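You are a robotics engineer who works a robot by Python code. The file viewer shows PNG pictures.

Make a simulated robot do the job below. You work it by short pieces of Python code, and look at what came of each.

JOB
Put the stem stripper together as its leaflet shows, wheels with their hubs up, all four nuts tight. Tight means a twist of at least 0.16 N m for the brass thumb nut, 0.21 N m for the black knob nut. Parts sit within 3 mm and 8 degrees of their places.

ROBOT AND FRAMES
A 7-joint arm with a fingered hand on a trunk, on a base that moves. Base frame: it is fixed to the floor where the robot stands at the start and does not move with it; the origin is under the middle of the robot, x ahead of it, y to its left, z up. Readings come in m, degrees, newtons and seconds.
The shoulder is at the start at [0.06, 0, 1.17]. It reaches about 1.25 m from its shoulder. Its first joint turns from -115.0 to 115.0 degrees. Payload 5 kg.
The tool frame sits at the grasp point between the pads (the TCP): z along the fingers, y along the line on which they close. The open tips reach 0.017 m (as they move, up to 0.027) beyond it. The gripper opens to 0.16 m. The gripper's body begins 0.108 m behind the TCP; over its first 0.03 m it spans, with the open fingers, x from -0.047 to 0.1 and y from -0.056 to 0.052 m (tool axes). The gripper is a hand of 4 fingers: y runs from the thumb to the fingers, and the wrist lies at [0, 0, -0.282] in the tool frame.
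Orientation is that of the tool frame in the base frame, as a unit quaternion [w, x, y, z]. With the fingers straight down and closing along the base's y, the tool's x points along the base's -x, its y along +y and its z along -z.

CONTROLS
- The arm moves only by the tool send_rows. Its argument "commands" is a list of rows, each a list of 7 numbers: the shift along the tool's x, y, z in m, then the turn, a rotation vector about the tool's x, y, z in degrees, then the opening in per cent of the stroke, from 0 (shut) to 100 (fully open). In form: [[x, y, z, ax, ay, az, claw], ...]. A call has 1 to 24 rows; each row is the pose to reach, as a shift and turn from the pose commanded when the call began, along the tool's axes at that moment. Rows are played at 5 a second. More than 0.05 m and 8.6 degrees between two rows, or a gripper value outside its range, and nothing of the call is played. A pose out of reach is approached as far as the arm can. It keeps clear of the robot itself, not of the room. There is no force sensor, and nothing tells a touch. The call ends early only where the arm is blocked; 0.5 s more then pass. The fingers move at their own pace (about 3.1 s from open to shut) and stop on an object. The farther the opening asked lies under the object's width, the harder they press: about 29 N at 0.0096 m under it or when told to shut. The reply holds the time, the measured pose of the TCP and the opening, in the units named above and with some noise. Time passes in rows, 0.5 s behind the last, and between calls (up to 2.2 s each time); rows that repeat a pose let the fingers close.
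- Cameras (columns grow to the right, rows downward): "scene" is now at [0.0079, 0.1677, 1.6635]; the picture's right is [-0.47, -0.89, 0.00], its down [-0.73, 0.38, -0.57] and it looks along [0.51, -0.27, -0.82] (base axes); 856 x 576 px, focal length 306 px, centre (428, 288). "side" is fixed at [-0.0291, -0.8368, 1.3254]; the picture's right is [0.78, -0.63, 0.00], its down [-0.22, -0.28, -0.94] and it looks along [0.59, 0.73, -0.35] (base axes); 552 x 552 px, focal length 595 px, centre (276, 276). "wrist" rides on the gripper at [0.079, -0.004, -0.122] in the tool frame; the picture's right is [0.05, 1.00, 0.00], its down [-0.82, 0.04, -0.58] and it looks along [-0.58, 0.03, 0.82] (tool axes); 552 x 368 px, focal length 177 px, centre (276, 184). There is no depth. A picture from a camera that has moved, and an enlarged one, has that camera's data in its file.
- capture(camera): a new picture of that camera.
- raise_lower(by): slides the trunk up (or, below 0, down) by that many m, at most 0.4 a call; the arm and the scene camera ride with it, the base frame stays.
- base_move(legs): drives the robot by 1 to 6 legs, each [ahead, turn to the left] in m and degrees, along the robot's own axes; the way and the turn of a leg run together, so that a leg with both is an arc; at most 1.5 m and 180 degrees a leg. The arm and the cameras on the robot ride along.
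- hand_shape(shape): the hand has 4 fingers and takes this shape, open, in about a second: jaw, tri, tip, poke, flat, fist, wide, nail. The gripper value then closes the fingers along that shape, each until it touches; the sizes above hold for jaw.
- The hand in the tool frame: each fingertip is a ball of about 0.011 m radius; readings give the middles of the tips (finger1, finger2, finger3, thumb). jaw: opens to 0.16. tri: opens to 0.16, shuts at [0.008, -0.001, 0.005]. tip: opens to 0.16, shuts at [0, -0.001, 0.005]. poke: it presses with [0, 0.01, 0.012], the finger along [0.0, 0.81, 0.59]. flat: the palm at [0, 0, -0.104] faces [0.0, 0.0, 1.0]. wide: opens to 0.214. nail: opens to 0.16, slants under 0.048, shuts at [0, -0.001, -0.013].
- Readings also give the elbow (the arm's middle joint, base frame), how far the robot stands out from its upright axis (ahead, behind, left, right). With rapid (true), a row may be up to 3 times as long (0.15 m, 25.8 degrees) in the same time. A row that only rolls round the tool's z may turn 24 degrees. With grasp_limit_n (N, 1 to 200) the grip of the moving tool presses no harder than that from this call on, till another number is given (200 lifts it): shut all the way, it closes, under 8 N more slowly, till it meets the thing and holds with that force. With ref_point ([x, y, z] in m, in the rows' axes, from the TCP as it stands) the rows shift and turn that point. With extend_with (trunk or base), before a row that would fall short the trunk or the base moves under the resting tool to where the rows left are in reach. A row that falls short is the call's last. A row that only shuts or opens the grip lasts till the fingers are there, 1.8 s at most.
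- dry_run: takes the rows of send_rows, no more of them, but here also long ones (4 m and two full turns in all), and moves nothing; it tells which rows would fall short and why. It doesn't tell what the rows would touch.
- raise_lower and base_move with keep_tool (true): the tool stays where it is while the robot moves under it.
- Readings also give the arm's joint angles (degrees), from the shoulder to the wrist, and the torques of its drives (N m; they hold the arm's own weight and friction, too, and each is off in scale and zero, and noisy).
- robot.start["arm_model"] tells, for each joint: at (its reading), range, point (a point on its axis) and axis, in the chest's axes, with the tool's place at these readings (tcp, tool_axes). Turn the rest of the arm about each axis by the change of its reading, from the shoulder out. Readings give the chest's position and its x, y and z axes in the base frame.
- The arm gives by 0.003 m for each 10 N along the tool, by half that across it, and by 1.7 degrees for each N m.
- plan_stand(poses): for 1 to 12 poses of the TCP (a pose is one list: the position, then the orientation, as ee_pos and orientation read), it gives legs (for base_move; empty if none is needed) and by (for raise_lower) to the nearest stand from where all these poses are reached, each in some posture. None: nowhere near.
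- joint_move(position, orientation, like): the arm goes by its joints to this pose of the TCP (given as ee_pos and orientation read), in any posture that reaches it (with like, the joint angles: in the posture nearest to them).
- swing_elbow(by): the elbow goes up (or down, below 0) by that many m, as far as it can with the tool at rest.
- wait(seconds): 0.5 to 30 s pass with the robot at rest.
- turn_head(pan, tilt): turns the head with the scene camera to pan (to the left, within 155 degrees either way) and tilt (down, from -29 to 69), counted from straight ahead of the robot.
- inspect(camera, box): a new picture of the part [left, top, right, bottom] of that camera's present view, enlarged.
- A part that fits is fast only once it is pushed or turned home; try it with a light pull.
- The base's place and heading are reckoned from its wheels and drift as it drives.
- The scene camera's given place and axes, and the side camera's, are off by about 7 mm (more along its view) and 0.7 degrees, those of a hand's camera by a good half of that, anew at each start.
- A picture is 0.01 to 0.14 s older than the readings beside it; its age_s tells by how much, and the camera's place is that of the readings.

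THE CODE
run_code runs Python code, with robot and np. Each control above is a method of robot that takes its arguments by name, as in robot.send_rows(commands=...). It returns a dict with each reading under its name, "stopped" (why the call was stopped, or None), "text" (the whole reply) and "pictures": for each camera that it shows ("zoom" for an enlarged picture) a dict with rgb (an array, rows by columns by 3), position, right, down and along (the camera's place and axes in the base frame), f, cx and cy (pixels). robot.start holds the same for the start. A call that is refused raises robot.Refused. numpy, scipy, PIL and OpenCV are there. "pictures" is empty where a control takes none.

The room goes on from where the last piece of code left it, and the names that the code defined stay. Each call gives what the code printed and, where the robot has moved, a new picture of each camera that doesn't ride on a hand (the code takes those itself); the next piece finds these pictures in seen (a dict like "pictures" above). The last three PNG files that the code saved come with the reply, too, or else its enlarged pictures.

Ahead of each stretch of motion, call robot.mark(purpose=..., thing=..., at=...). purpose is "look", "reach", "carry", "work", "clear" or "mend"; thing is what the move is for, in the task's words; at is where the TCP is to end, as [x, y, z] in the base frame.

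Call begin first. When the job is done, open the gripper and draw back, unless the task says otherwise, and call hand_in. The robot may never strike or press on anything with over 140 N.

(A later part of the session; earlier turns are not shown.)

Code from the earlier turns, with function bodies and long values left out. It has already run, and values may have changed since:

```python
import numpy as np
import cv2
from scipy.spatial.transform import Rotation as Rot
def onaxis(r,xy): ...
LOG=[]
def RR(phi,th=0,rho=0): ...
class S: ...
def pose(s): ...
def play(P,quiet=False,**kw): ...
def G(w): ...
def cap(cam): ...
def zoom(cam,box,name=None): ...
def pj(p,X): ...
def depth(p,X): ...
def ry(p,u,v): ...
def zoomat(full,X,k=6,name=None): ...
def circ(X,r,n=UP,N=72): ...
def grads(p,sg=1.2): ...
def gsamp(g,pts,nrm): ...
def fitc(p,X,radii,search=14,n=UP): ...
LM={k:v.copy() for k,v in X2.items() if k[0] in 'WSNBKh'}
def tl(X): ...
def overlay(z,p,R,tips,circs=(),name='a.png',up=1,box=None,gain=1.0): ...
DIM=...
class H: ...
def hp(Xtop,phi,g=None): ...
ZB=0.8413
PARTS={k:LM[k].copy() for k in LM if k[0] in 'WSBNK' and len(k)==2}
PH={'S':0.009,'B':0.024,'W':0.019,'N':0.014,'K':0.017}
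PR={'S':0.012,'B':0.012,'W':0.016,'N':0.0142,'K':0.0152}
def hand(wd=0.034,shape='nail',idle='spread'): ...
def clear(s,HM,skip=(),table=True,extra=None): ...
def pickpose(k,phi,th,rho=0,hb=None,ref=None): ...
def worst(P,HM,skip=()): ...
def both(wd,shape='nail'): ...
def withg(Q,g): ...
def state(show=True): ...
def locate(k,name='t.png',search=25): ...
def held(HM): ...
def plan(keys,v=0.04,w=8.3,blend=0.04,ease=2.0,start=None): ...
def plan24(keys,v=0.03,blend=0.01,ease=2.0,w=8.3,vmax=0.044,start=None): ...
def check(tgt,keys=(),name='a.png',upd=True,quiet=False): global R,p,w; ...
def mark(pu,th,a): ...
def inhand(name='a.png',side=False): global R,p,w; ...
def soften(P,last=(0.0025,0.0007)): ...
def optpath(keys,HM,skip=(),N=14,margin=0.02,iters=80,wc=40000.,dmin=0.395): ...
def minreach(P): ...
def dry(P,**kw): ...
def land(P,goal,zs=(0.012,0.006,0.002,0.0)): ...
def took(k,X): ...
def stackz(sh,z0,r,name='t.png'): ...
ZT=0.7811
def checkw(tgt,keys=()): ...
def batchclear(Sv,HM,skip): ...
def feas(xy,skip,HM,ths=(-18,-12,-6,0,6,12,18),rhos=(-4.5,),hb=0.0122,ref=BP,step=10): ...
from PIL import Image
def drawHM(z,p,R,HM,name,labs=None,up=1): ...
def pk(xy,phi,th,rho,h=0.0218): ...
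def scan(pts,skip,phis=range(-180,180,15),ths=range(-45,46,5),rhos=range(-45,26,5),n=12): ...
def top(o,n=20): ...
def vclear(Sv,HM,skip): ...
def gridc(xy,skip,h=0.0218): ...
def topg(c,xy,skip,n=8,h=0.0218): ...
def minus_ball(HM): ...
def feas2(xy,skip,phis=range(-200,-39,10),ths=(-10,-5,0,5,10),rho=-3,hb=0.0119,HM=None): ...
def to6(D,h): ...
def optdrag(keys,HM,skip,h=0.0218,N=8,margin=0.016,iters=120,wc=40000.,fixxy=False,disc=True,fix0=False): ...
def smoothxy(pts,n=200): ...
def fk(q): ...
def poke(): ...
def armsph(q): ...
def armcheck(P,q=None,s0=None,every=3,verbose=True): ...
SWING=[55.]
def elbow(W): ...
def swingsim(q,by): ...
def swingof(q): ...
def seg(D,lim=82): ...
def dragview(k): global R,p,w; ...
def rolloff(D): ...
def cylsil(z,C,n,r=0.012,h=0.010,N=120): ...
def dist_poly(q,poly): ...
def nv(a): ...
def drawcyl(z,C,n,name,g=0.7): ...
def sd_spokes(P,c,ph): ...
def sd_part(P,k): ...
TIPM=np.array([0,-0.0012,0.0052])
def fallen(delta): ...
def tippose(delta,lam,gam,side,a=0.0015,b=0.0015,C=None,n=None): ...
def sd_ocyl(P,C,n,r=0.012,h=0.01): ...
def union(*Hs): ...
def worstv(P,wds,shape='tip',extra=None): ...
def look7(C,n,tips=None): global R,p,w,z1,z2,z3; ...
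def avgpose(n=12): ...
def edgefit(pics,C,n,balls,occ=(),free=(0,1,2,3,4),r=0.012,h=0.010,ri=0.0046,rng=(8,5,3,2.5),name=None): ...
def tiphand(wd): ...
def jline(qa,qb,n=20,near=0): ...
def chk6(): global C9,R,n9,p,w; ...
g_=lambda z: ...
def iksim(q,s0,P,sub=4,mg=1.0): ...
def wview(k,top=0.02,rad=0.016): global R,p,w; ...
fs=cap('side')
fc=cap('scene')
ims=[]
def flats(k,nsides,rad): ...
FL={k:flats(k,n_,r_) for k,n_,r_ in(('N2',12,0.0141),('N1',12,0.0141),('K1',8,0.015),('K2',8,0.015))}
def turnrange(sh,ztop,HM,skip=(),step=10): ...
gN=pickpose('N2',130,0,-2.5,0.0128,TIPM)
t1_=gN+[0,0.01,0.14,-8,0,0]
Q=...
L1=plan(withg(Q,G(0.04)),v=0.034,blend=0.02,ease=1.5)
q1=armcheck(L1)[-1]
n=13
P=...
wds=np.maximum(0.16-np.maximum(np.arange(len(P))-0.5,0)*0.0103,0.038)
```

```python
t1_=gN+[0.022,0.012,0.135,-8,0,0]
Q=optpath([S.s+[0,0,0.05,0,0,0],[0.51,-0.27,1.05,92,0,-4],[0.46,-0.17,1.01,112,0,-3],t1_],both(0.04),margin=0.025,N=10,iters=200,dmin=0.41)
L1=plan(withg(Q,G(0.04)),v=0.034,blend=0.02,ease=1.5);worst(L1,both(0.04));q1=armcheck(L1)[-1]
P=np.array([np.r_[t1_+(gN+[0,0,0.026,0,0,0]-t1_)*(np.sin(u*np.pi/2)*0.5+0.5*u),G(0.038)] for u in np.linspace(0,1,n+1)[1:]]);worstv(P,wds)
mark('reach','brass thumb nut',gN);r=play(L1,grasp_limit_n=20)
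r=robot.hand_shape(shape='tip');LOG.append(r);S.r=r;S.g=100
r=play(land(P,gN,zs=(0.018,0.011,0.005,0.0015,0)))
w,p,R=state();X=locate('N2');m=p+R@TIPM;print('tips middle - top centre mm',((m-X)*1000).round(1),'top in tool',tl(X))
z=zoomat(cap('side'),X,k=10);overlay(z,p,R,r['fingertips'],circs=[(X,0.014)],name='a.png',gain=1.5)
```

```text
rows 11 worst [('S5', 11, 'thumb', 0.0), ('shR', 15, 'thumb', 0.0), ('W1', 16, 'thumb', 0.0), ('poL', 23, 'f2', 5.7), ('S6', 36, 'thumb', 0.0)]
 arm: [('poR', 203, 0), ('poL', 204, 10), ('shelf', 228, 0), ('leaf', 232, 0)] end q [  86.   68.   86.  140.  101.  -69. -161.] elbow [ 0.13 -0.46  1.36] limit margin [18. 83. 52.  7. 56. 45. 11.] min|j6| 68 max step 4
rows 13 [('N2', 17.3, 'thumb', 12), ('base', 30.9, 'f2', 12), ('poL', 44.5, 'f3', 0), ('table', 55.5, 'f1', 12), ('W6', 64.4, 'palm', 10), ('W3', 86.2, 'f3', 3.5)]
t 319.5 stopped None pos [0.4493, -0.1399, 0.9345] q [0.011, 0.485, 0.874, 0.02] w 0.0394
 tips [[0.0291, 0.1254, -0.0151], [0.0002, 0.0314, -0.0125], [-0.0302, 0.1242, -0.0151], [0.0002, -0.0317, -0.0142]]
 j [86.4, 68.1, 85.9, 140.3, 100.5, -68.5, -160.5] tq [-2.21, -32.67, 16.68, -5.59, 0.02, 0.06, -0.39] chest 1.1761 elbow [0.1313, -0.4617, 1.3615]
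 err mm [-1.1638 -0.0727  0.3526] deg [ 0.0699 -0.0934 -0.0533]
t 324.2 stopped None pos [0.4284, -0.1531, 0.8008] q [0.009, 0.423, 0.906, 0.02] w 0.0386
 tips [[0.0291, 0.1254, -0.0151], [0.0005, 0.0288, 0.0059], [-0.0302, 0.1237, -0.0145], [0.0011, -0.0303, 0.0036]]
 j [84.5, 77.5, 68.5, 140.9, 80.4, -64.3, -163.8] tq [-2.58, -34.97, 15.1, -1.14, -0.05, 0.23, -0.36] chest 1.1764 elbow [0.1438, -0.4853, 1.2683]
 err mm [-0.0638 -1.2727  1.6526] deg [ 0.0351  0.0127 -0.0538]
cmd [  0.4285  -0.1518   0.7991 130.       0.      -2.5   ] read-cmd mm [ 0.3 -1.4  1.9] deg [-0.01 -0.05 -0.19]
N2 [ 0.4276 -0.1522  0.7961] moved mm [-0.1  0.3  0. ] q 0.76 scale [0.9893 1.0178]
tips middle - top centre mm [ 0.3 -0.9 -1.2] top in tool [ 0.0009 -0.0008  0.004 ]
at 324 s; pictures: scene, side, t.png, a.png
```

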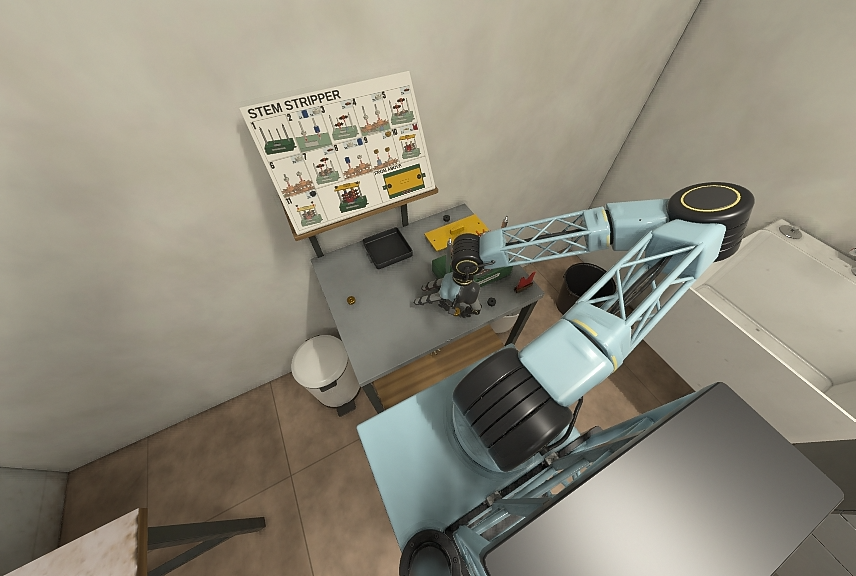

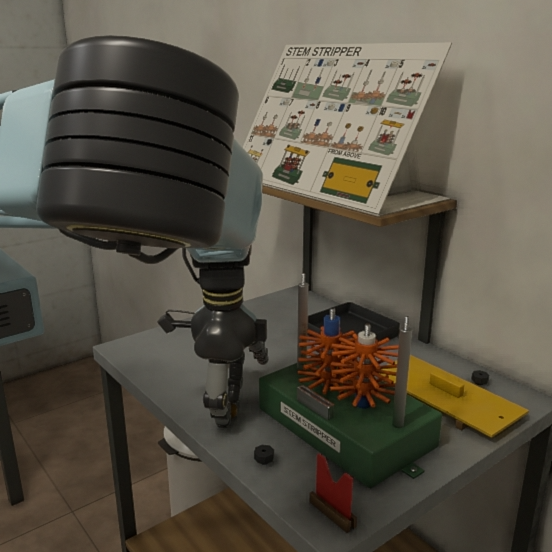

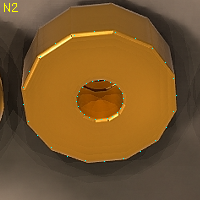

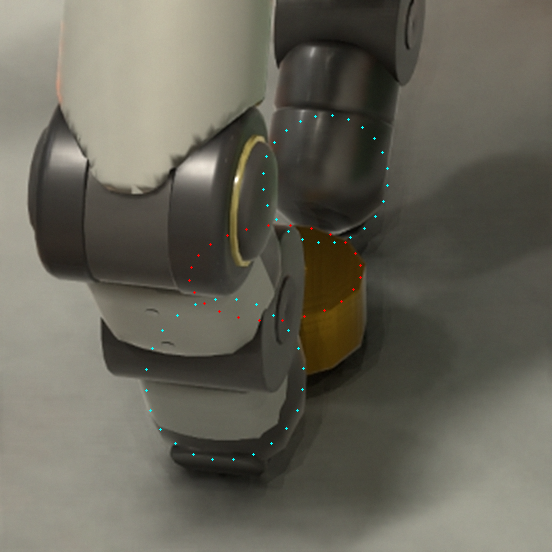

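```python
c=np.r_[S.s,0];c[:3]+=R@np.array([0.0004,0,0])+[0,0,-0.0008]
r=play(np.array([c,c,c]),grasp_limit_n=10)
w,p,R=state();X=locate('N2');print('top in tool',tl(X))
```

```text
t 326.6 stopped None pos [0.428, -0.1531, 0.8004] q [0.01, 0.423, 0.906, 0.017] w 0.0235
 tips [[0.0302, 0.0993, 0.0024], [0.0004, 0.0197, 0.0062], [-0.0305, 0.1004, 0.0021], [0.0004, -0.0254, 0.0045]]
 j [84.2, 77.4, 68.4, 140.8, 80.4, -64.6, -163.6] tq [-2.95, -33.51, 15.59, -0.97, -0.15, 0.87, -0.41] chest 1.1763 elbow [0.1478, -0.4846, 1.269]
 err mm [-0.2077 -1.58    2.0529] deg [-0.3248  0.0541 -0.0592]
cmd [  0.4282  -0.1515   0.7983 130.       0.      -2.5   ] read-cmd mm [ 0.2 -1.6  1.3] deg [-0.12  0.01 -0.19]
N2 [ 0.4259 -0.1529  0.7961] moved mm [-1.8 -0.4  0. ] q 0.69 scale [0.9882 1.0176]
top in tool [ 0.0011 -0.0023  0.0028]
at 327 s; pictures: scene, side, t.png
```

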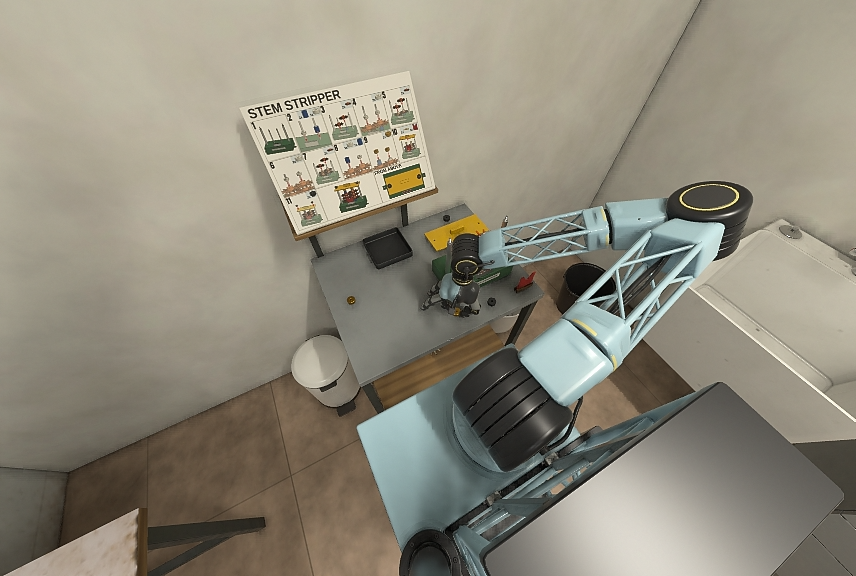

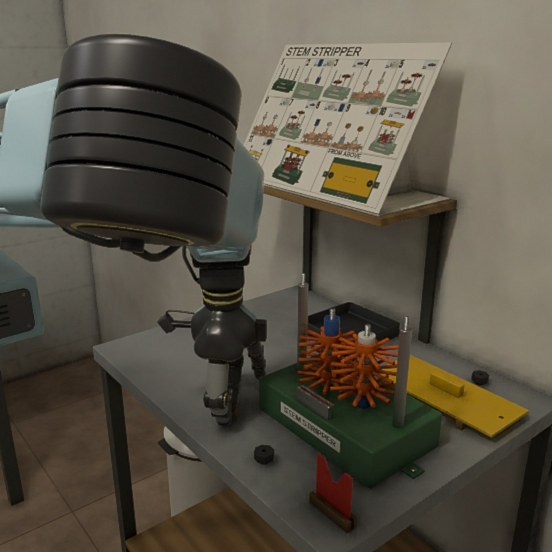

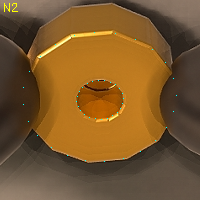

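```python
print(DIM)
DIM['N']=(0.0139,0.0043,0.011)
za=zoomat(w,X,k=6);Xa=X.copy();took('N2',X);H.p[2]+=0.0008;H.p[0]-=0.0005
mark('carry','brass thumb nut to the right shaft',LM['shR'])
r=play(np.array([np.r_[S.s+[0,0,z,0,0,0],0] for z in(0.002,0.006,0.013,0.023,0.035)]))
X,F=inhand();zb=zoomat(w,X,k=6)
Image.fromarray(np.hstack([g_(za),g_(zb)])).save('b.png');print(za['cx'],za['cy'],zb['cx'],zb['cy'])
```

```text
{'S': (0.012, 0.0046, 0.0098), 'B': (0.012, 0.0046, 0.0248), 'W': (0.016, 0.0046, 0.02), 'N': (0.0138, 0.0042, 0.01), 'K': (0.0, 0.00305, 0.013)}
t 328.1 stopped None pos [0.429, -0.1518, 0.8326] q [0.01, 0.422, 0.906, 0.02] w 0.0231
 tips [[0.0297, 0.0948, 0.0044], [0.0004, 0.0197, 0.0062], [-0.0298, 0.0948, 0.0047], [0.0004, -0.0254, 0.0045]]
 j [85.6, 75.0, 72.4, 141.8, 84.9, -65.0, -164.9] tq [-1.53, -35.55, 17.04, -1.84, 0.13, 0.08, -0.42] chest 1.1779 elbow [0.1379, -0.4827, 1.2934]
 err mm [ 0.7923 -0.28   -0.7471] deg [-0.0144 -0.0934  0.0478]
cmd [  0.4282  -0.1515   0.8333 130.       0.      -2.5   ] read-cmd mm [ 0.6 -0.2 -0.1] deg [-0.07 -0.11 -0.17]
in hand [ 0.0006 -0.0022  0.0036] expected [ 0.0006 -0.0023  0.0036] tilt [ 0.4 -0.8] sc [0.0071 0.3373] inl 0.83
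317.5 249.3 317.5 249.3
at 328 s; pictures: scene, side, a.png, b.png
```

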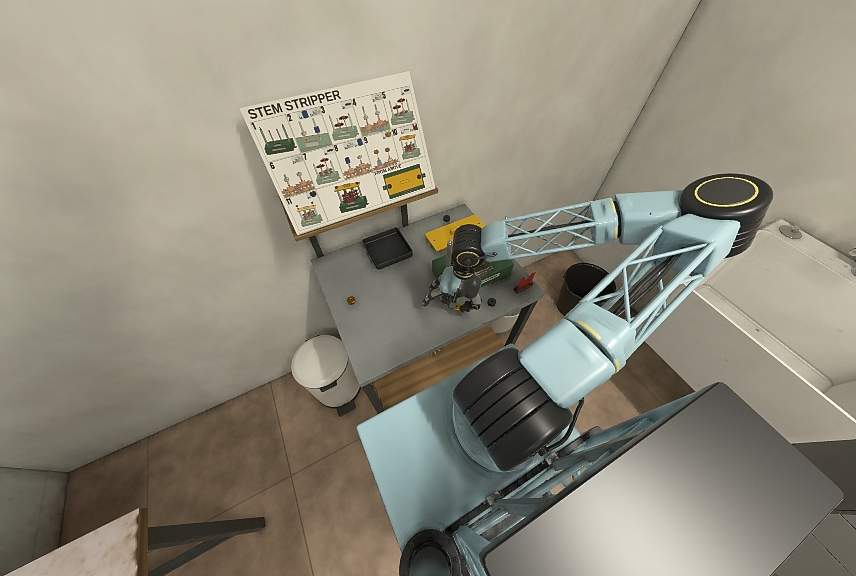

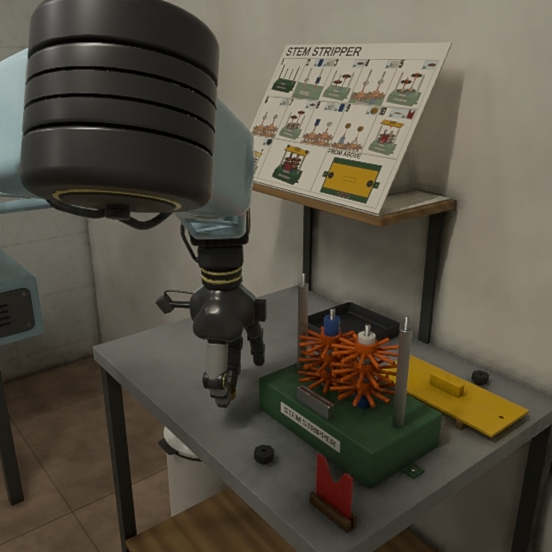

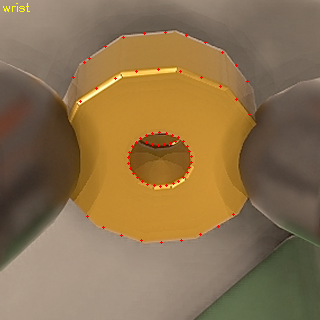

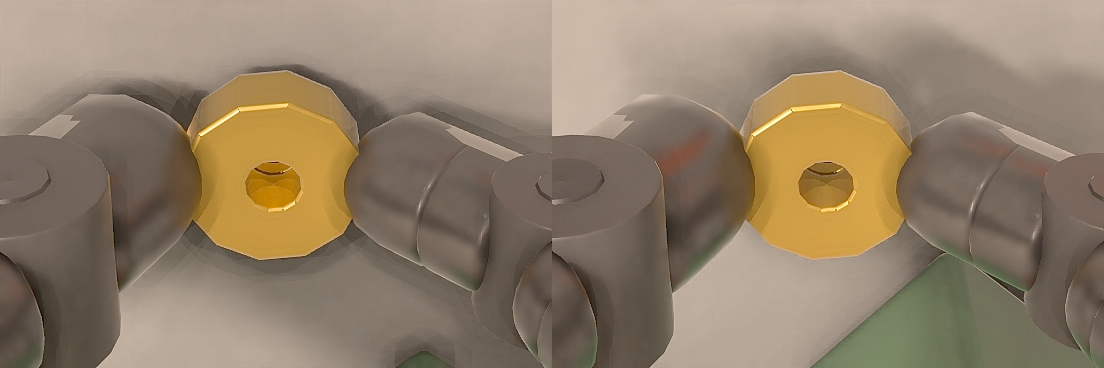

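```python
S.ep=np.zeros(3);S.eR=np.eye(3);CH=np.array(S.r['chest position'])
def carryT(tgt,phi,vias,gap=0.005,wd=0.024,v=0.032,margin=0.024,h=None,lift=0.015,dmin=0.405,HM=None,skip=()):
    HM=HM or held(tiphand(wd));goal=hp(tgt+[0,0,(PH[H.kind] if h is None else h)+gap],phi)[:6];pre=goal+[0,0,0.02,0,0,0]
    Q=optpath([S.s+[0,0,lift,0,0,0]]+list(vias)+[pre],HM,margin=margin,N=12,iters=150,dmin=dmin,skip=skip)
    P=soften(plan24(withg(np.vstack([Q,goal]),0),v=v,blend=0.01,ease=2.2));worst(P[:-4],HM,skip);armcheck(P);return goal,P
goal,P=carryT(LM['shR'],84,[[0.46,-0.19,0.98,112,0,-2.5],[0.50,-0.27,1.04,95,0,-2.5]])
if dry(P):
    mark('carry','brass thumb nut onto the right shaft',goal);r=play(P)
    d,n=check(LM['shR'],['poL','shL','poR','N1','hL'])
```

```text
rows 12 worst [('poL', 22, 'f2', 6.3), ('shR', 24, 'part', 11.0), ('base', 28, 'part', 1.3), ('shelf', 35, 'f1', 9.7), ('shL', 35, 'part', 9.3)]
 arm: [('poL', 145, 0), ('shL', 181, 0), ('shR', 213, 0), ('shelf', 227, 2)] end q [  89.   65.   84.  115.  110.  -72. -152.] elbow [ 0.11 -0.45  1.39] limit margin [19. 81. 54.  5. 53. 42.  2.] min|j6| 65 max step 6
16 rows; min reach 0.396 ; every row is in reach
t 331.7 stopped None pos [0.5515, -0.3311, 0.9955] q [0.016, 0.742, 0.67, 0.013] w 0.0231
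 tips [[0.0297, 0.0948, 0.0044], [0.0004, 0.0197, 0.0062], [-0.0298, 0.0948, 0.0047], [0.0004, -0.0254, 0.0045]]
 j [89.3, 64.4, 83.6, 114.8, 110.1, -72.1, -152.9] tq [-2.11, -39.67, 20.33, -8.1, 0.03, 0.04, -0.39] chest 1.1759 elbow [0.1095, -0.4533, 1.3865]
 err mm [-1.0861 -1.056  -0.4999] deg [-0.0285  0.0595  0.1592]
cmd [ 0.5526 -0.33    0.996  84.      0.0886 -2.4157] read-cmd mm [-0.3 -1.2 -0.8] deg [-0.05 -0.07  0.2 ]
pose fix mm [-0.65 -0.1   0.29] deg [-0.05 -0.02 -0.06] res [-0.7 -0.6  0.1 -0.1  0.5  1.2] ['shL', 'poR', 'hL']
top [ 0.5498 -0.3303  0.9917] miss [0.06 0.06] in tool [ 0.0003 -0.0022  0.0041] tilt [-0.9  0.4] sc [0.0035 0.0195] inl 0.80
bottom - target mm [-0.79 -1.29  4.43]
at 332 s; pictures: scene, side, a.png
```

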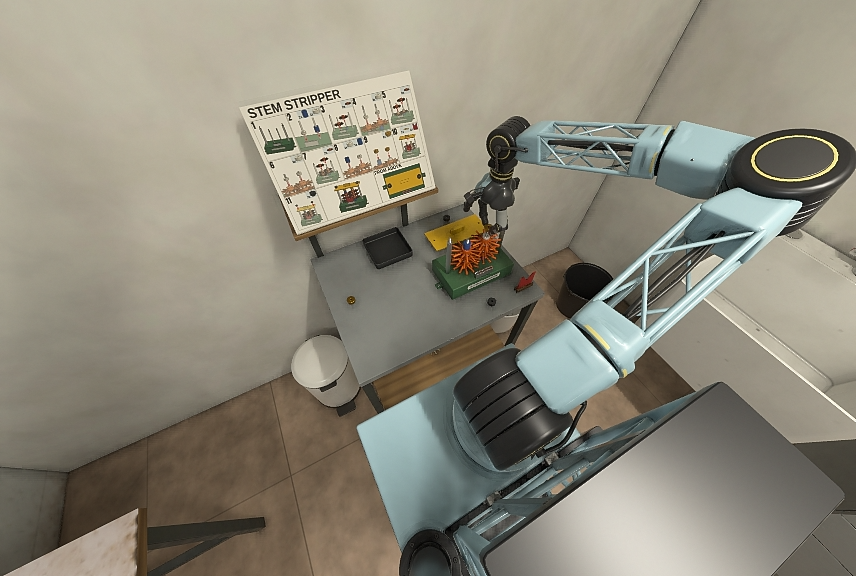

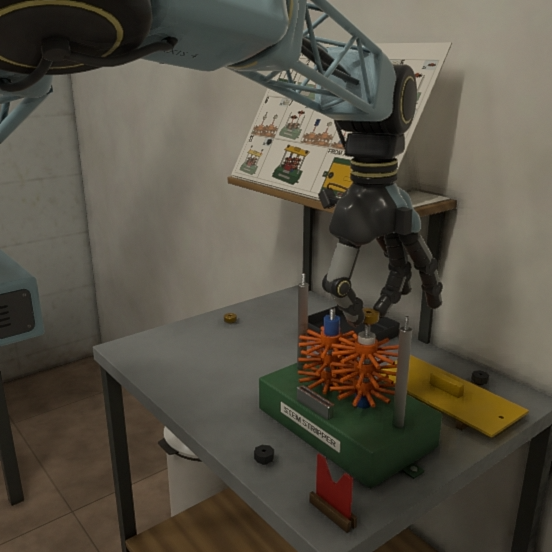

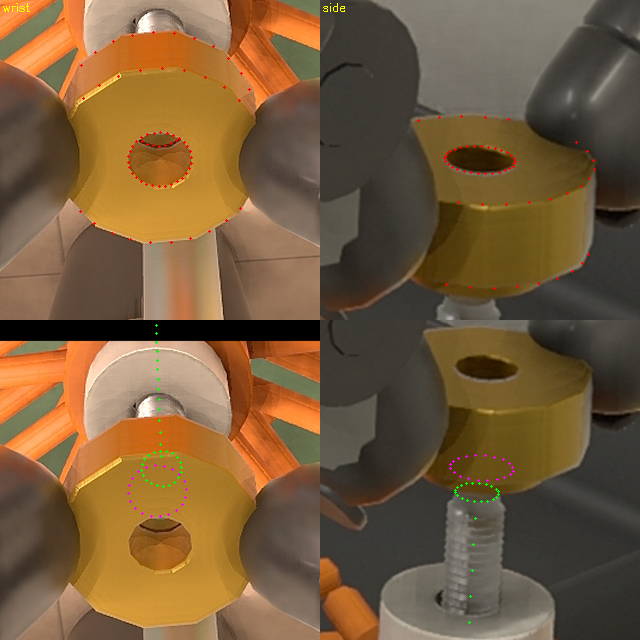

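```python
s0=np.r_[S.s,0];s0[:2]-=d[:2]-0.3*S.ep[:2]
r=play(np.array([s0-[0,0,z,0,0,0,0] for z in(0.001,0.003,0.005,0.007,0.0088)]))
def nutz(sh,ztop,kind='N',name='t.png',search=20):
    full=cap('side');X=np.r_[LM[sh][:2],ztop];z=zoomat(full,X,k=12 if kind=='N' else 12);f=fitc(z,X,[0.0042 if kind=='N' else 0.00305],search);Y=onaxis(ry(z,*f['uv']),LM[sh])
    im=(255*(z['rgb']/255.)**0.55).astype('uint8')
    for q in pj(z,np.vstack([circ(Y,PR[kind],N=24),circ(Y,0.0042 if kind=='N' else 0.00305,N=12)])): cv2.circle(im,(int(q[0]),int(q[1])),1,(255,0,0),-1)
    Image.fromarray(im).save(name);print(sh,'nut top - stud tip %.1f mm'%((Y[2]-LM[sh][2])*1000),'lateral %.2f'%(np.linalg.norm(Y[:2]-LM[sh][:2])*1000),'q %.2f'%f['q']);return Y[2]
w,p,R=state();zt=nutz('shR',(p+R@H.p)[2]);print('by hand pose',((p+R@H.p)-LM['shR'])*1000)
```

```text
t 333.0 stopped None pos [0.553, -0.3296, 0.9862] q [0.016, 0.742, 0.671, 0.013] w 0.0231
 tips [[0.0297, 0.0948, 0.0044], [0.0004, 0.0197, 0.0062], [-0.0298, 0.0948, 0.0047], [0.0004, -0.0254, 0.0045]]
 j [89.0, 64.9, 82.9, 115.0, 109.4, -71.5, -152.5] tq [-1.95, -39.87, 20.0, -7.9, -0.04, -0.01, -0.36] chest 1.1759 elbow [0.1116, -0.4542, 1.3824]
 err mm [-0.1343 -0.639  -0.9999] deg [-0.03    0.0613  0.2442]
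cmd [ 0.5531 -0.329   0.9872 84.      0.0886 -2.4157] read-cmd mm [-1.6 -1.6  0.1] deg [-0.08  0.05  0.18]
shR nut top - stud tip 10.8 mm lateral 0.05 q 0.88
by hand pose [-0.109  -0.0828 10.8122]
at 333 s; pictures: scene, side, t.png
```

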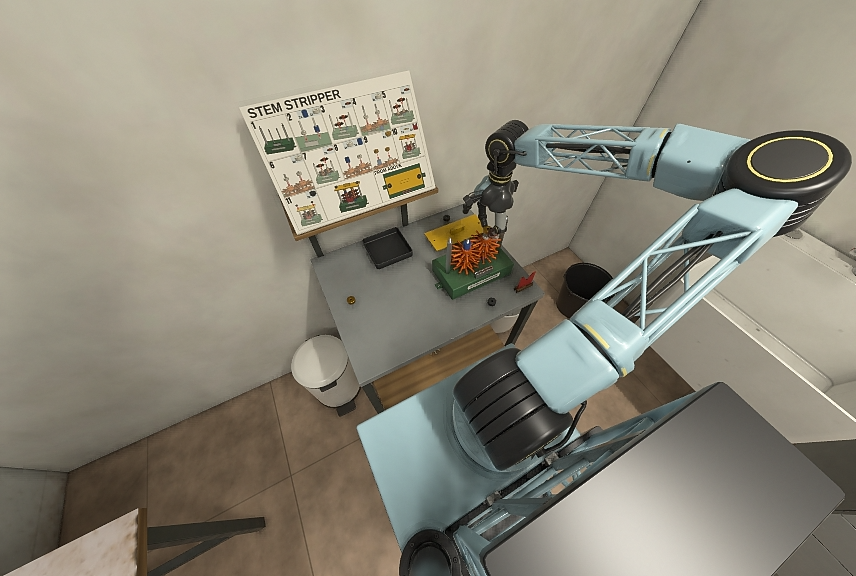

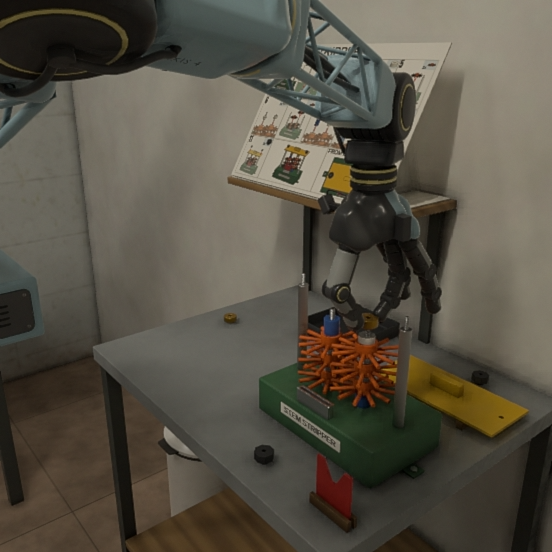

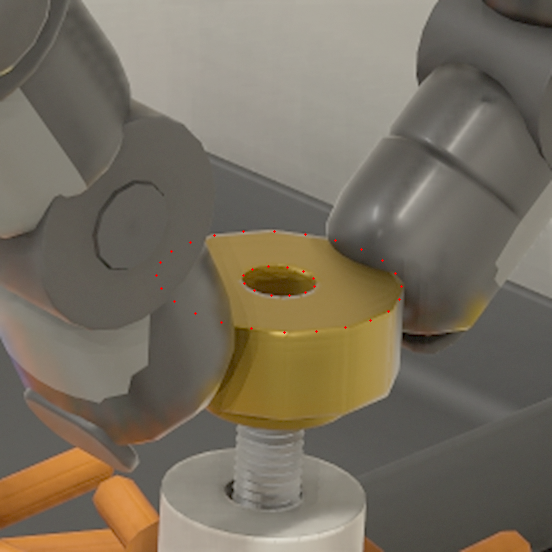

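```python
s0=np.r_[S.s,0]
r=play(np.array([s0-[0,0,z,0,0,0,0] for z in(0.0012,0.0025,0.0035)]))
w,p,R=state();zt=nutz('shR',(p+R@H.p)[2]);print('by hand pose',((p+R@H.p)-LM['shR'])*1000)
```

```text
t 333.7 stopped None pos [0.5539, -0.3299, 0.9837] q [0.016, 0.741, 0.671, 0.013] w 0.0231
 tips [[0.0297, 0.0948, 0.0044], [0.0004, 0.0197, 0.0062], [-0.0298, 0.0948, 0.0047], [0.0004, -0.0254, 0.0045]]
 j [88.9, 65.0, 82.6, 115.0, 109.1, -71.4, -152.4] tq [-2.28, -39.29, 20.18, -7.78, 0.0, 0.07, -0.38] chest 1.1759 elbow [0.1135, -0.4526, 1.3793]
 err mm [ 0.7657 -0.939   0.0001] deg [-0.0319  0.0598  0.3211]
cmd [ 0.5531 -0.329   0.9837 84.      0.0886 -2.4157] read-cmd mm [-0.2 -0.6  0.8] deg [-0.03 -0.02  0.1 ]
shR nut top - stud tip 8.6 mm lateral 0.23 q 0.79
by hand pose [0.5661 0.4216 7.628 ]
at 334 s; pictures: scene, side, t.png
```

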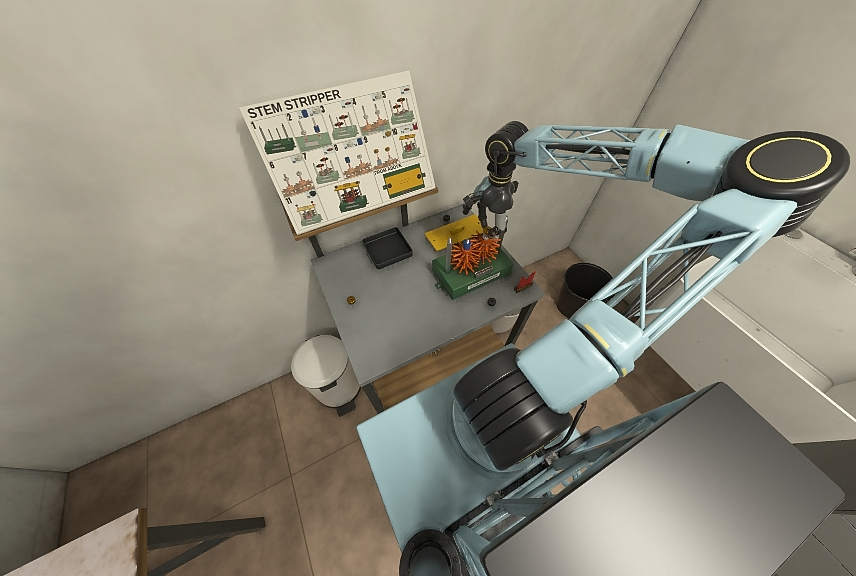

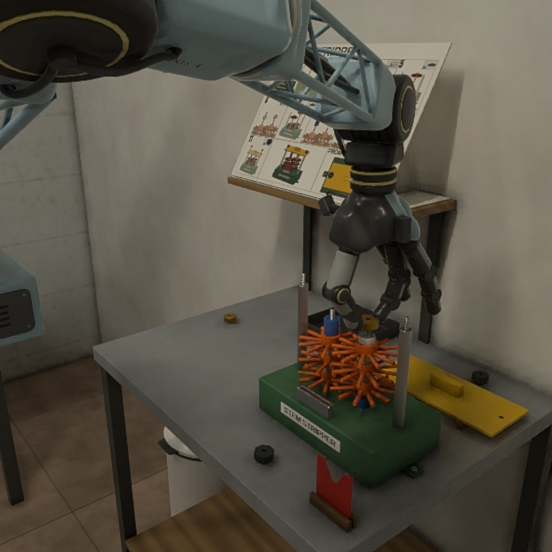

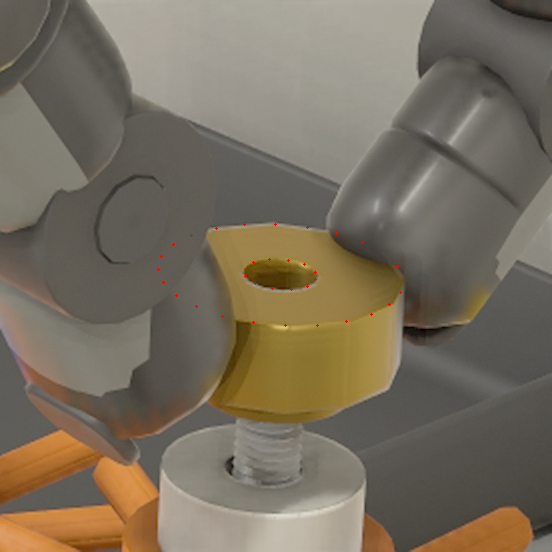

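```python
def stroke(sh,phi0,phi1,z0,z1,ref,th=0,rho=0,step=15,g=0,off0=None,ease=True):
    n=int(np.ceil(abs(phi1-phi0)/step+(1 if ease else 0)));t=np.arange(1,n+1)
    if ease and n>2: v=np.ones(n);v[0]=v[-1]=0.5;u=np.cumsum(v)/v.sum()
    else: u=t/n
    out=[]
    for a in u:
        Rm=RR(phi0+(phi1-phi0)*a,th,rho);X=np.r_[LM[sh][:2],z0+(z1-z0)*a]-Rm@ref
        if off0 is not None: X[:2]+=off0*(1-a)
        out.append(np.r_[X,phi0+(phi1-phi0)*a,th,rho,g])
    return np.array(out)
Xc=S.s[:3]+RR(*S.s[3:])@H.p;print('cmd nut - shaft',(Xc-LM['shR'])*1000)
P=stroke('shR',S.s[3],-146,Xc[2],Xc[2]-0.0006,H.p,S.s[4],S.s[5],step=15,off0=Xc[:2]-LM['shR'][:2]);print(len(P))
worst(P,tiphand(0.024),skip=('shR','S5'));qq=armcheck(P);print(qq[::3].round(0));dry(P)
```

```text
cmd nut - shaft [0.6723 0.7383 7.2453]
17
rows 17 worst [('poR', 7, 'f1', 4.0), ('W1', 20, 'thumb', 16.0), ('shL', 25, 'f1', 16.0), ('B2', 26, 'f1', 16.0), ('S6', 40, 'thumb', 14.3)]
 arm: [('leaf', 212, 10), ('shelf', 223, 9), ('poR', 228, 0), ('poL', 257, 4)] end q [ 70.  37.  46. 112. 146. -48.  51.] elbow [ 0.2  -0.29  1.56] limit margin [23. 55. 65. 32. 18. 44. 27.] min|j6| 48 max step 14
[[  89.   64.   82.  115.  110.  -71. -145.]
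 [  87.   58.   77.  115.  113.  -66. -104.]
 [  84.   52.   71.  114.  118.  -62.  -64.]
 [  80.   47.   64.  113.  126.  -58.  -26.]
 [  76.   42.   57.  112.  135.  -54.   10.]
 [  71.   38.   48.  112.  144.  -49.   45.]]
17 rows; min reach 0.588 ; would fall short: row 14, 15, 16, 17 (row 14: joint 7 at its end (1 is at the shoulder); short by 0.001 m and 141.0 degrees; another posture of the arm reaches the last pose; with extend_with the robot looks for a place from which the rows are in reach)
at 334 s; pictures: scene, side
```

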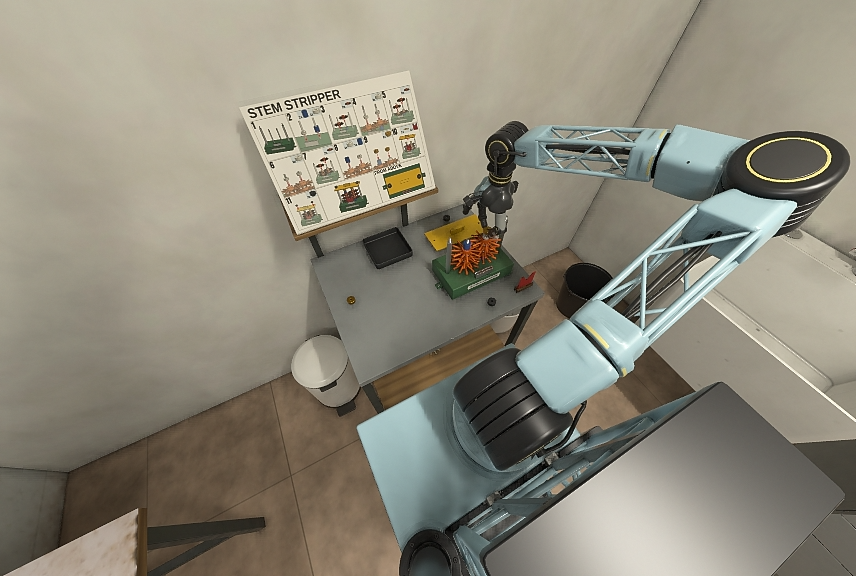

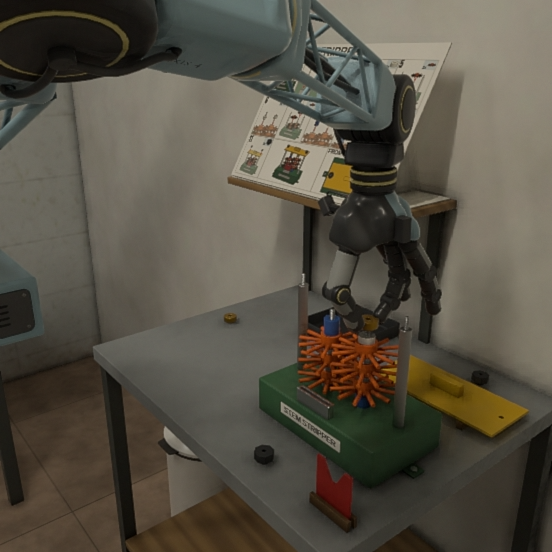

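```python
def rows_of(P,s0=None):
    p0,Rc=pose(S.s if s0 is None else s0); out=[];prev=np.zeros(3)
    for s in P:
        p_,R_=pose(s);rv=np.degrees(Rot.from_matrix(Rc.T@R_).as_rotvec());a=np.linalg.norm(rv)
        if a>1e-6:
            alt=rv*(1-360/a)
            if np.linalg.norm(alt-prev)<np.linalg.norm(rv-prev): rv=alt
        prev=rv;out.append([float(x) for x in np.r_[Rc.T@(p_-p0),rv,np.clip(s[6],0,100)]])
    return out
def nutshot(X,k=6): return zoomat(cap('wrist'),X,k=k)
z0_=nutshot(Xc)
if dry(P):
    mark('work','brass thumb nut, screwed down',P[-1])
    r=play(P,rapid=True,grasp_limit_n=12)
    w,p,R=state();zt=nutz('shR',(p+R@H.p)[2]);print('by hand pose',((p+R@H.p)-LM['shR'])*1000)
    Image.fromarray(np.hstack([g_(z0_),g_(nutshot(p+R@H.p))])).save('a.png')
```

```text
17 rows; min reach 0.588 ; every row is in reach
t 337.6 stopped None pos [0.5519, -0.328, 0.9828] q [-0.007, -0.294, 0.956, 0.021] w 0.0232
 tips [[0.0297, 0.0948, 0.0044], [0.0004, 0.0197, 0.0062], [-0.0298, 0.0948, 0.0047], [0.0002, -0.0249, 0.0035]]
 j [70.0, 37.0, 46.2, 112.3, 145.9, -48.0, 51.0] tq [-1.78, -38.57, 11.0, -12.49, 0.17, -0.36, -0.4] chest 1.1759 elbow [0.199, -0.2926, 1.5563]
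 err mm [ 2.31   -0.5679 -0.2999] deg [0.0159 0.1894 0.19  ]
cmd [   0.5496   -0.3274    0.9831 -146.        0.0886   -2.4157] read-cmd mm [ 0.8 -1.3  0.1] deg [0.14 0.09 0.05]
shR nut top - stud tip 7.1 mm lateral 0.68 q 0.75
by hand pose [ 0.4043 -0.652   6.7137]
at 338 s; pictures: scene, side, t.png, a.png
```

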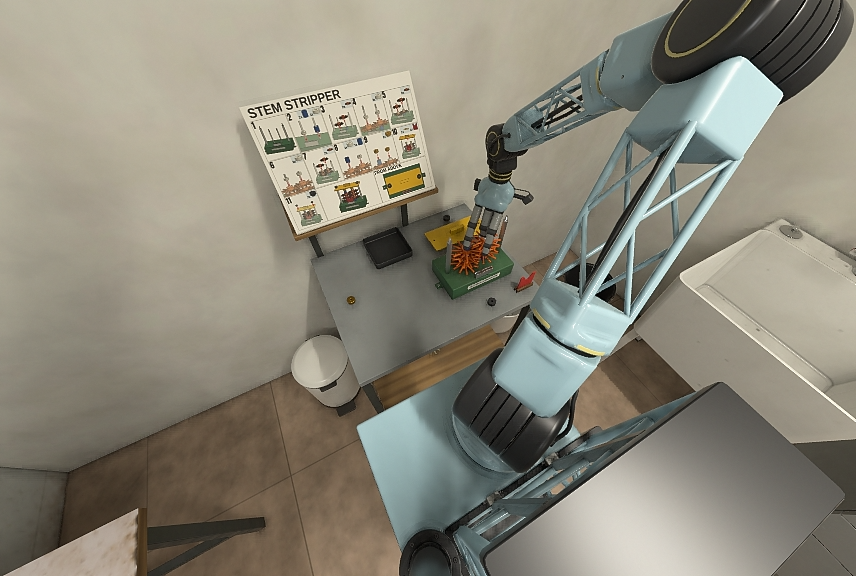

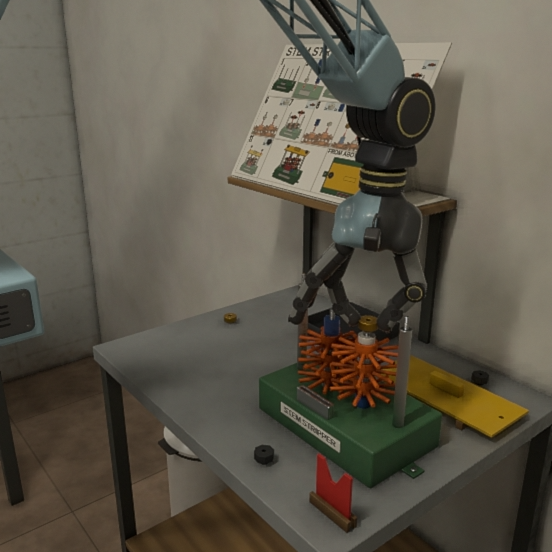

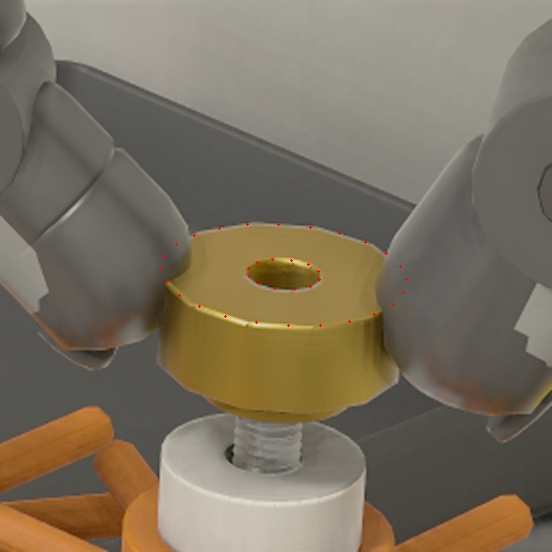

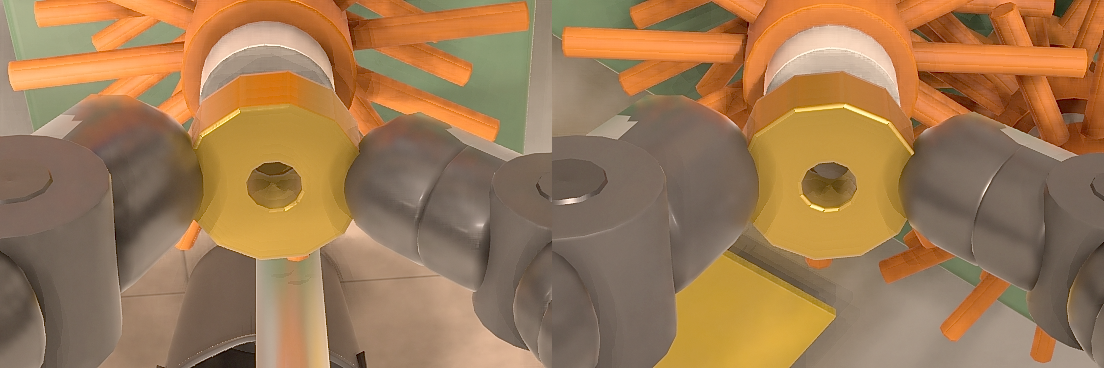

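```python
w,p,R=state()
Image.fromarray(w['rgb']).resize((1104,736)).save('a.png')
sd=cap('side');z=zoomat(sd,np.r_[LM['shR'][:2],0.97],k=3);Image.fromarray(z['rgb']).save('b.png')
zt=nutz('shR',LM['shR'][2]+0.0072)
print(S.r['text'])
```

```text
cmd [   0.5496   -0.3274    0.9831 -146.        0.0886   -2.4157] read-cmd mm [ 0.8 -1.3  0.1] deg [0.14 0.09 0.05]
shR nut top - stud tip 7.1 mm lateral 0.68 q 0.75
time: 337.6
ee_pos: [0.5519, -0.328, 0.9828]
orientation: [-0.007, -0.294, 0.956, 0.021]
grip_width: 0.0232
shape: tip
fingertips: [[0.0297, 0.0948, 0.0044], [0.0004, 0.0197, 0.0062], [-0.0298, 0.0948, 0.0047], [0.0002, -0.0249, 0.0035]]
joint angles: [70.0, 37.0, 46.2, 112.3, 145.9, -48.0, 51.0]
joint torques: [-1.78, -38.57, 11.0, -12.49, 0.17, -0.36, -0.4]
elbow: [0.199, -0.2926, 1.5563]
joints allow a turn about the tool's z of: [130.0, -250.0]
trunk travel left (down, up): [-0.531, 0.459]
robot x, y, heading: [-0.0046, -0.002, -0.1]
stands out: [0.614, 0.31, 0.35, 0.407]
chest position: [-0.0004, -0.0014, 1.1759]
chest axes: [[1.0, 0.0, -0.0001], [0.0, 1.0, 0.0003], [0.0001, -0.0003, 1.0]]
head pan, tilt: [-27.8, 55.2]
at 338 s; pictures: a.png, b.png, t.png
```

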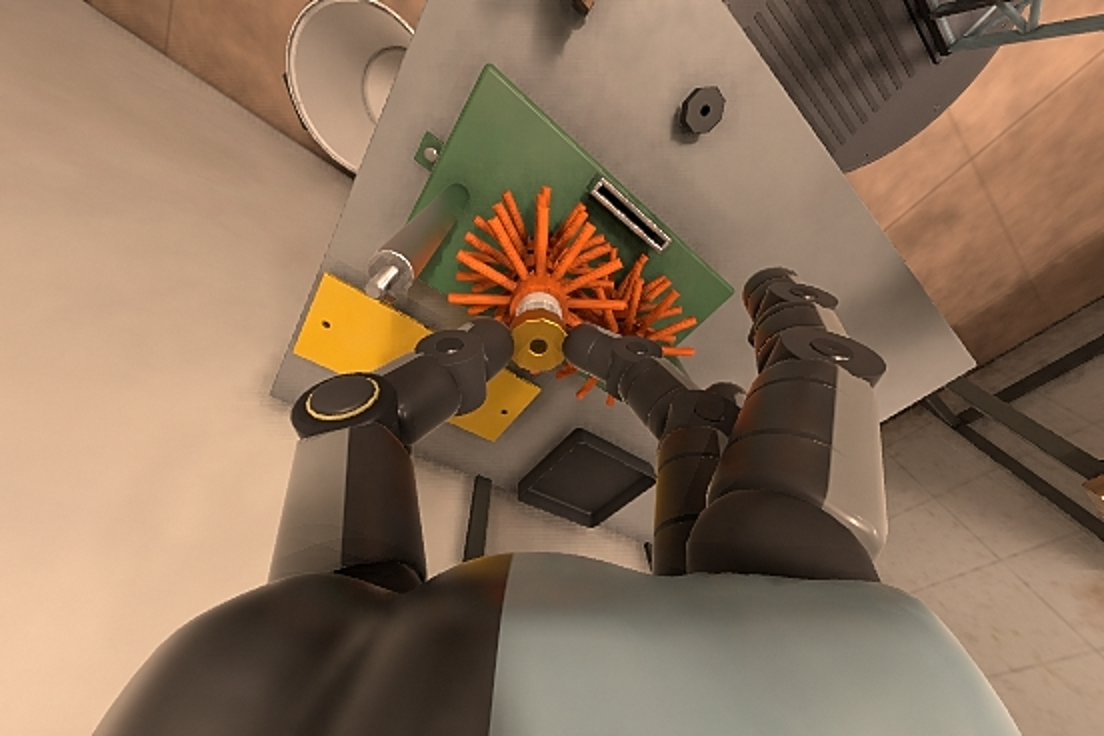

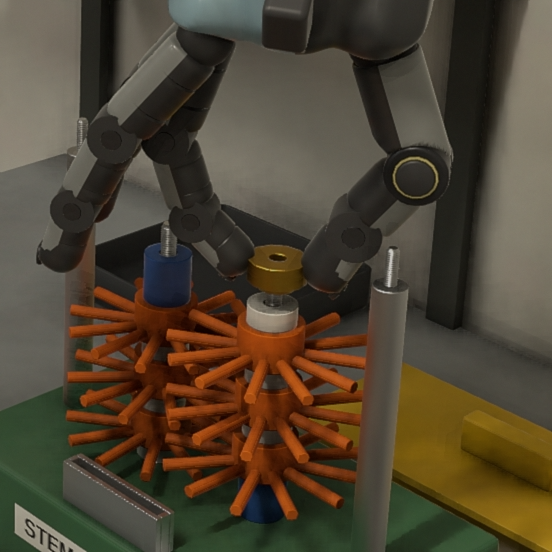

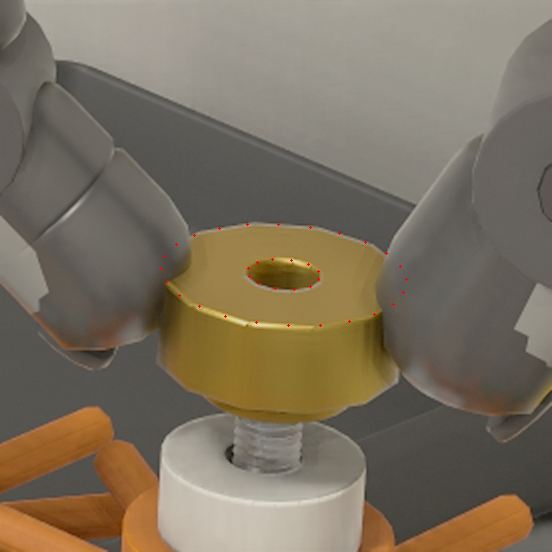

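```python
for shp,HM in(('tip',tiphand(0.023)),('tip36',tiphand(0.036)),('jaw',hand(0.023,'jaw')),('jaw36',hand(0.036,'jaw'))):
    for zt in(0.9794,0.9713):
        print(shp,zt,[(a,b,c[:3]) for a,b,c,d in turnrange('shR',zt+0.001,HM,skip=('S5',),step=20)])
```

```text
tip 0.9794 [(-260, 18, 'W1'), (-240, 18, 'W1'), (-220, 18, 'W1'), (-200, 0, 'poL'), (-180, 5, 'poR'), (-160, 1, 'poL'), (-140, 18, 'W1'), (-120, 18, 'W1'), (-100, 18, 'W1'), (-80, 18, 'W1'), (-60, 18, 'W1'), (-40, 16, 'poR'), (-20, 4, 'poR'), (0, 12, 'poR'), (20, 4, 'poR'), (40, 17, 'poR'), (60, 18, 'W1'), (80, 18, 'W1'), (100, 18, 'W1'), (120, 18, 'W1')]
tip 0.9713 [(-260, 10, 'W1'), (-240, 10, 'W1'), (-220, 10, 'W1'), (-200, -1, 'poL'), (-180, 0, 'poR'), (-160, 0, 'poL'), (-140, 10, 'W1'), (-120, 10, 'W1'), (-100, 10, 'W1'), (-80, 10, 'W1'), (-60, 10, 'W1'), (-40, 10, 'W1'), (-20, 1, 'poR'), (0, 9, 'poR'), (20, 1, 'poR'), (40, 10, 'W1'), (60, 10, 'W1'), (80, 10, 'W1'), (100, 10, 'W1'), (120, 10, 'W1')]
tip36 0.9794 [(-260, 20, 'W1'), (-240, 20, 'W1'), (-220, 19, 'poR'), (-200, 0, 'poL'), (-180, 1, 'poR'), (-160, 1, 'poL'), (-140, 20, 'poR'), (-120, 20, 'W1'), (-100, 20, 'W1'), (-80, 20, 'W1'), (-60, 20, 'W1'), (-40, 16, 'poR'), (-20, 4, 'poR'), (0, 8, 'poR'), (20, 4, 'poR'), (40, 17, 'poR'), (60, 20, 'W1'), (80, 20, 'W1'), (100, 20, 'W1'), (120, 20, 'W1')]
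tip36 0.9713 [(-260, 13, 'W1'), (-240, 13, 'W1'), (-220, 13, 'W1'), (-200, -1, 'poL'), (-180, -3, 'poR'), (-160, 0, 'poL'), (-140, 13, 'W1'), (-120, 13, 'W1'), (-100, 13, 'W1'), (-80, 13, 'W1'), (-60, 13, 'W1'), (-40, 12, 'poR'), (-20, 1, 'poR'), (0, 6, 'poR'), (20, 1, 'poR'), (40, 13, 'W1'), (60, 13, 'W1'), (80, 13, 'W1'), (100, 13, 'W1'), (120, 13, 'W1')]
jaw 0.9794 [(-260, 18, 'W1'), (-240, 18, 'W1'), (-220, 18, 'W1'), (-200, 11, 'poR'), (-180, 5, 'poR'), (-160, 11, 'poR'), (-140, 18, 'W1'), (-120, 18, 'W1'), (-100, 18, 'W1'), (-80, 18, 'poR'), (-60, 5, 'poR'), (-40, 2, 'poR'), (-20, 10, 'poR'), (0, 12, 'poR'), (20, 9, 'poR'), (40, 2, 'poR'), (60, 6, 'poR'), (80, 18, 'W1'), (100, 18, 'W1'), (120, 18, 'W1')]
jaw 0.9713 [(-260, 10, 'W1'), (-240, 10, 'W1'), (-220, 10, 'W1'), (-200, 5, 'poR'), (-180, 0, 'poR'), (-160, 6, 'poR'), (-140, 10, 'W1'), (-120, 10, 'W1'), (-100, 10, 'W1'), (-80, 10, 'W1'), (-60, 5, 'poR'), (-40, -1, 'poR'), (-20, 7, 'poR'), (0, 9, 'poR'), (20, 6, 'poR'), (40, -2, 'poR'), (60, 6, 'poR'), (80, 10, 'W1'), (100, 10, 'W1'), (120, 10, 'W1')]
jaw36 0.9794 [(-260, 20, 'W1'), (-240, 17, 'B2'), (-220, 15, 'shL'), (-200, 7, 'poR'), (-180, 1, 'poR'), (-160, 7, 'poR'), (-140, 15, 'shL'), (-120, 17, 'B2'), (-100, 20, 'W1'), (-80, 20, 'W1'), (-60, 6, 'poR'), (-40, -2, 'poR'), (-20, 6, 'poR'), (0, 8, 'poR'), (20, 5, 'poR'), (40, -2, 'poR'), (60, 7, 'poR'), (80, 20, 'W1'), (100, 20, 'W1'), (120, 17, 'B2')]
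jaw36 0.9713 [(-260, 13, 'W1'), (-240, 13, 'B2'), (-220, 11, 'B2'), (-200, 4, 'poR'), (-180, -3, 'poR'), (-160, 4, 'poR'), (-140, 11, 'B2'), (-120, 13, 'W1'), (-100, 13, 'W1'), (-80, 13, 'W1'), (-60, 5, 'poR'), (-40, -5, 'poR'), (-20, 3, 'poR'), (0, 6, 'poR'), (20, 3, 'poR'), (40, -5, 'poR'), (60, 6, 'poR'), (80, 13, 'W1'), (100, 13, 'W1'), (120, 13, 'B2')]
at 338 s; pictures: none, as the robot has not moved
```

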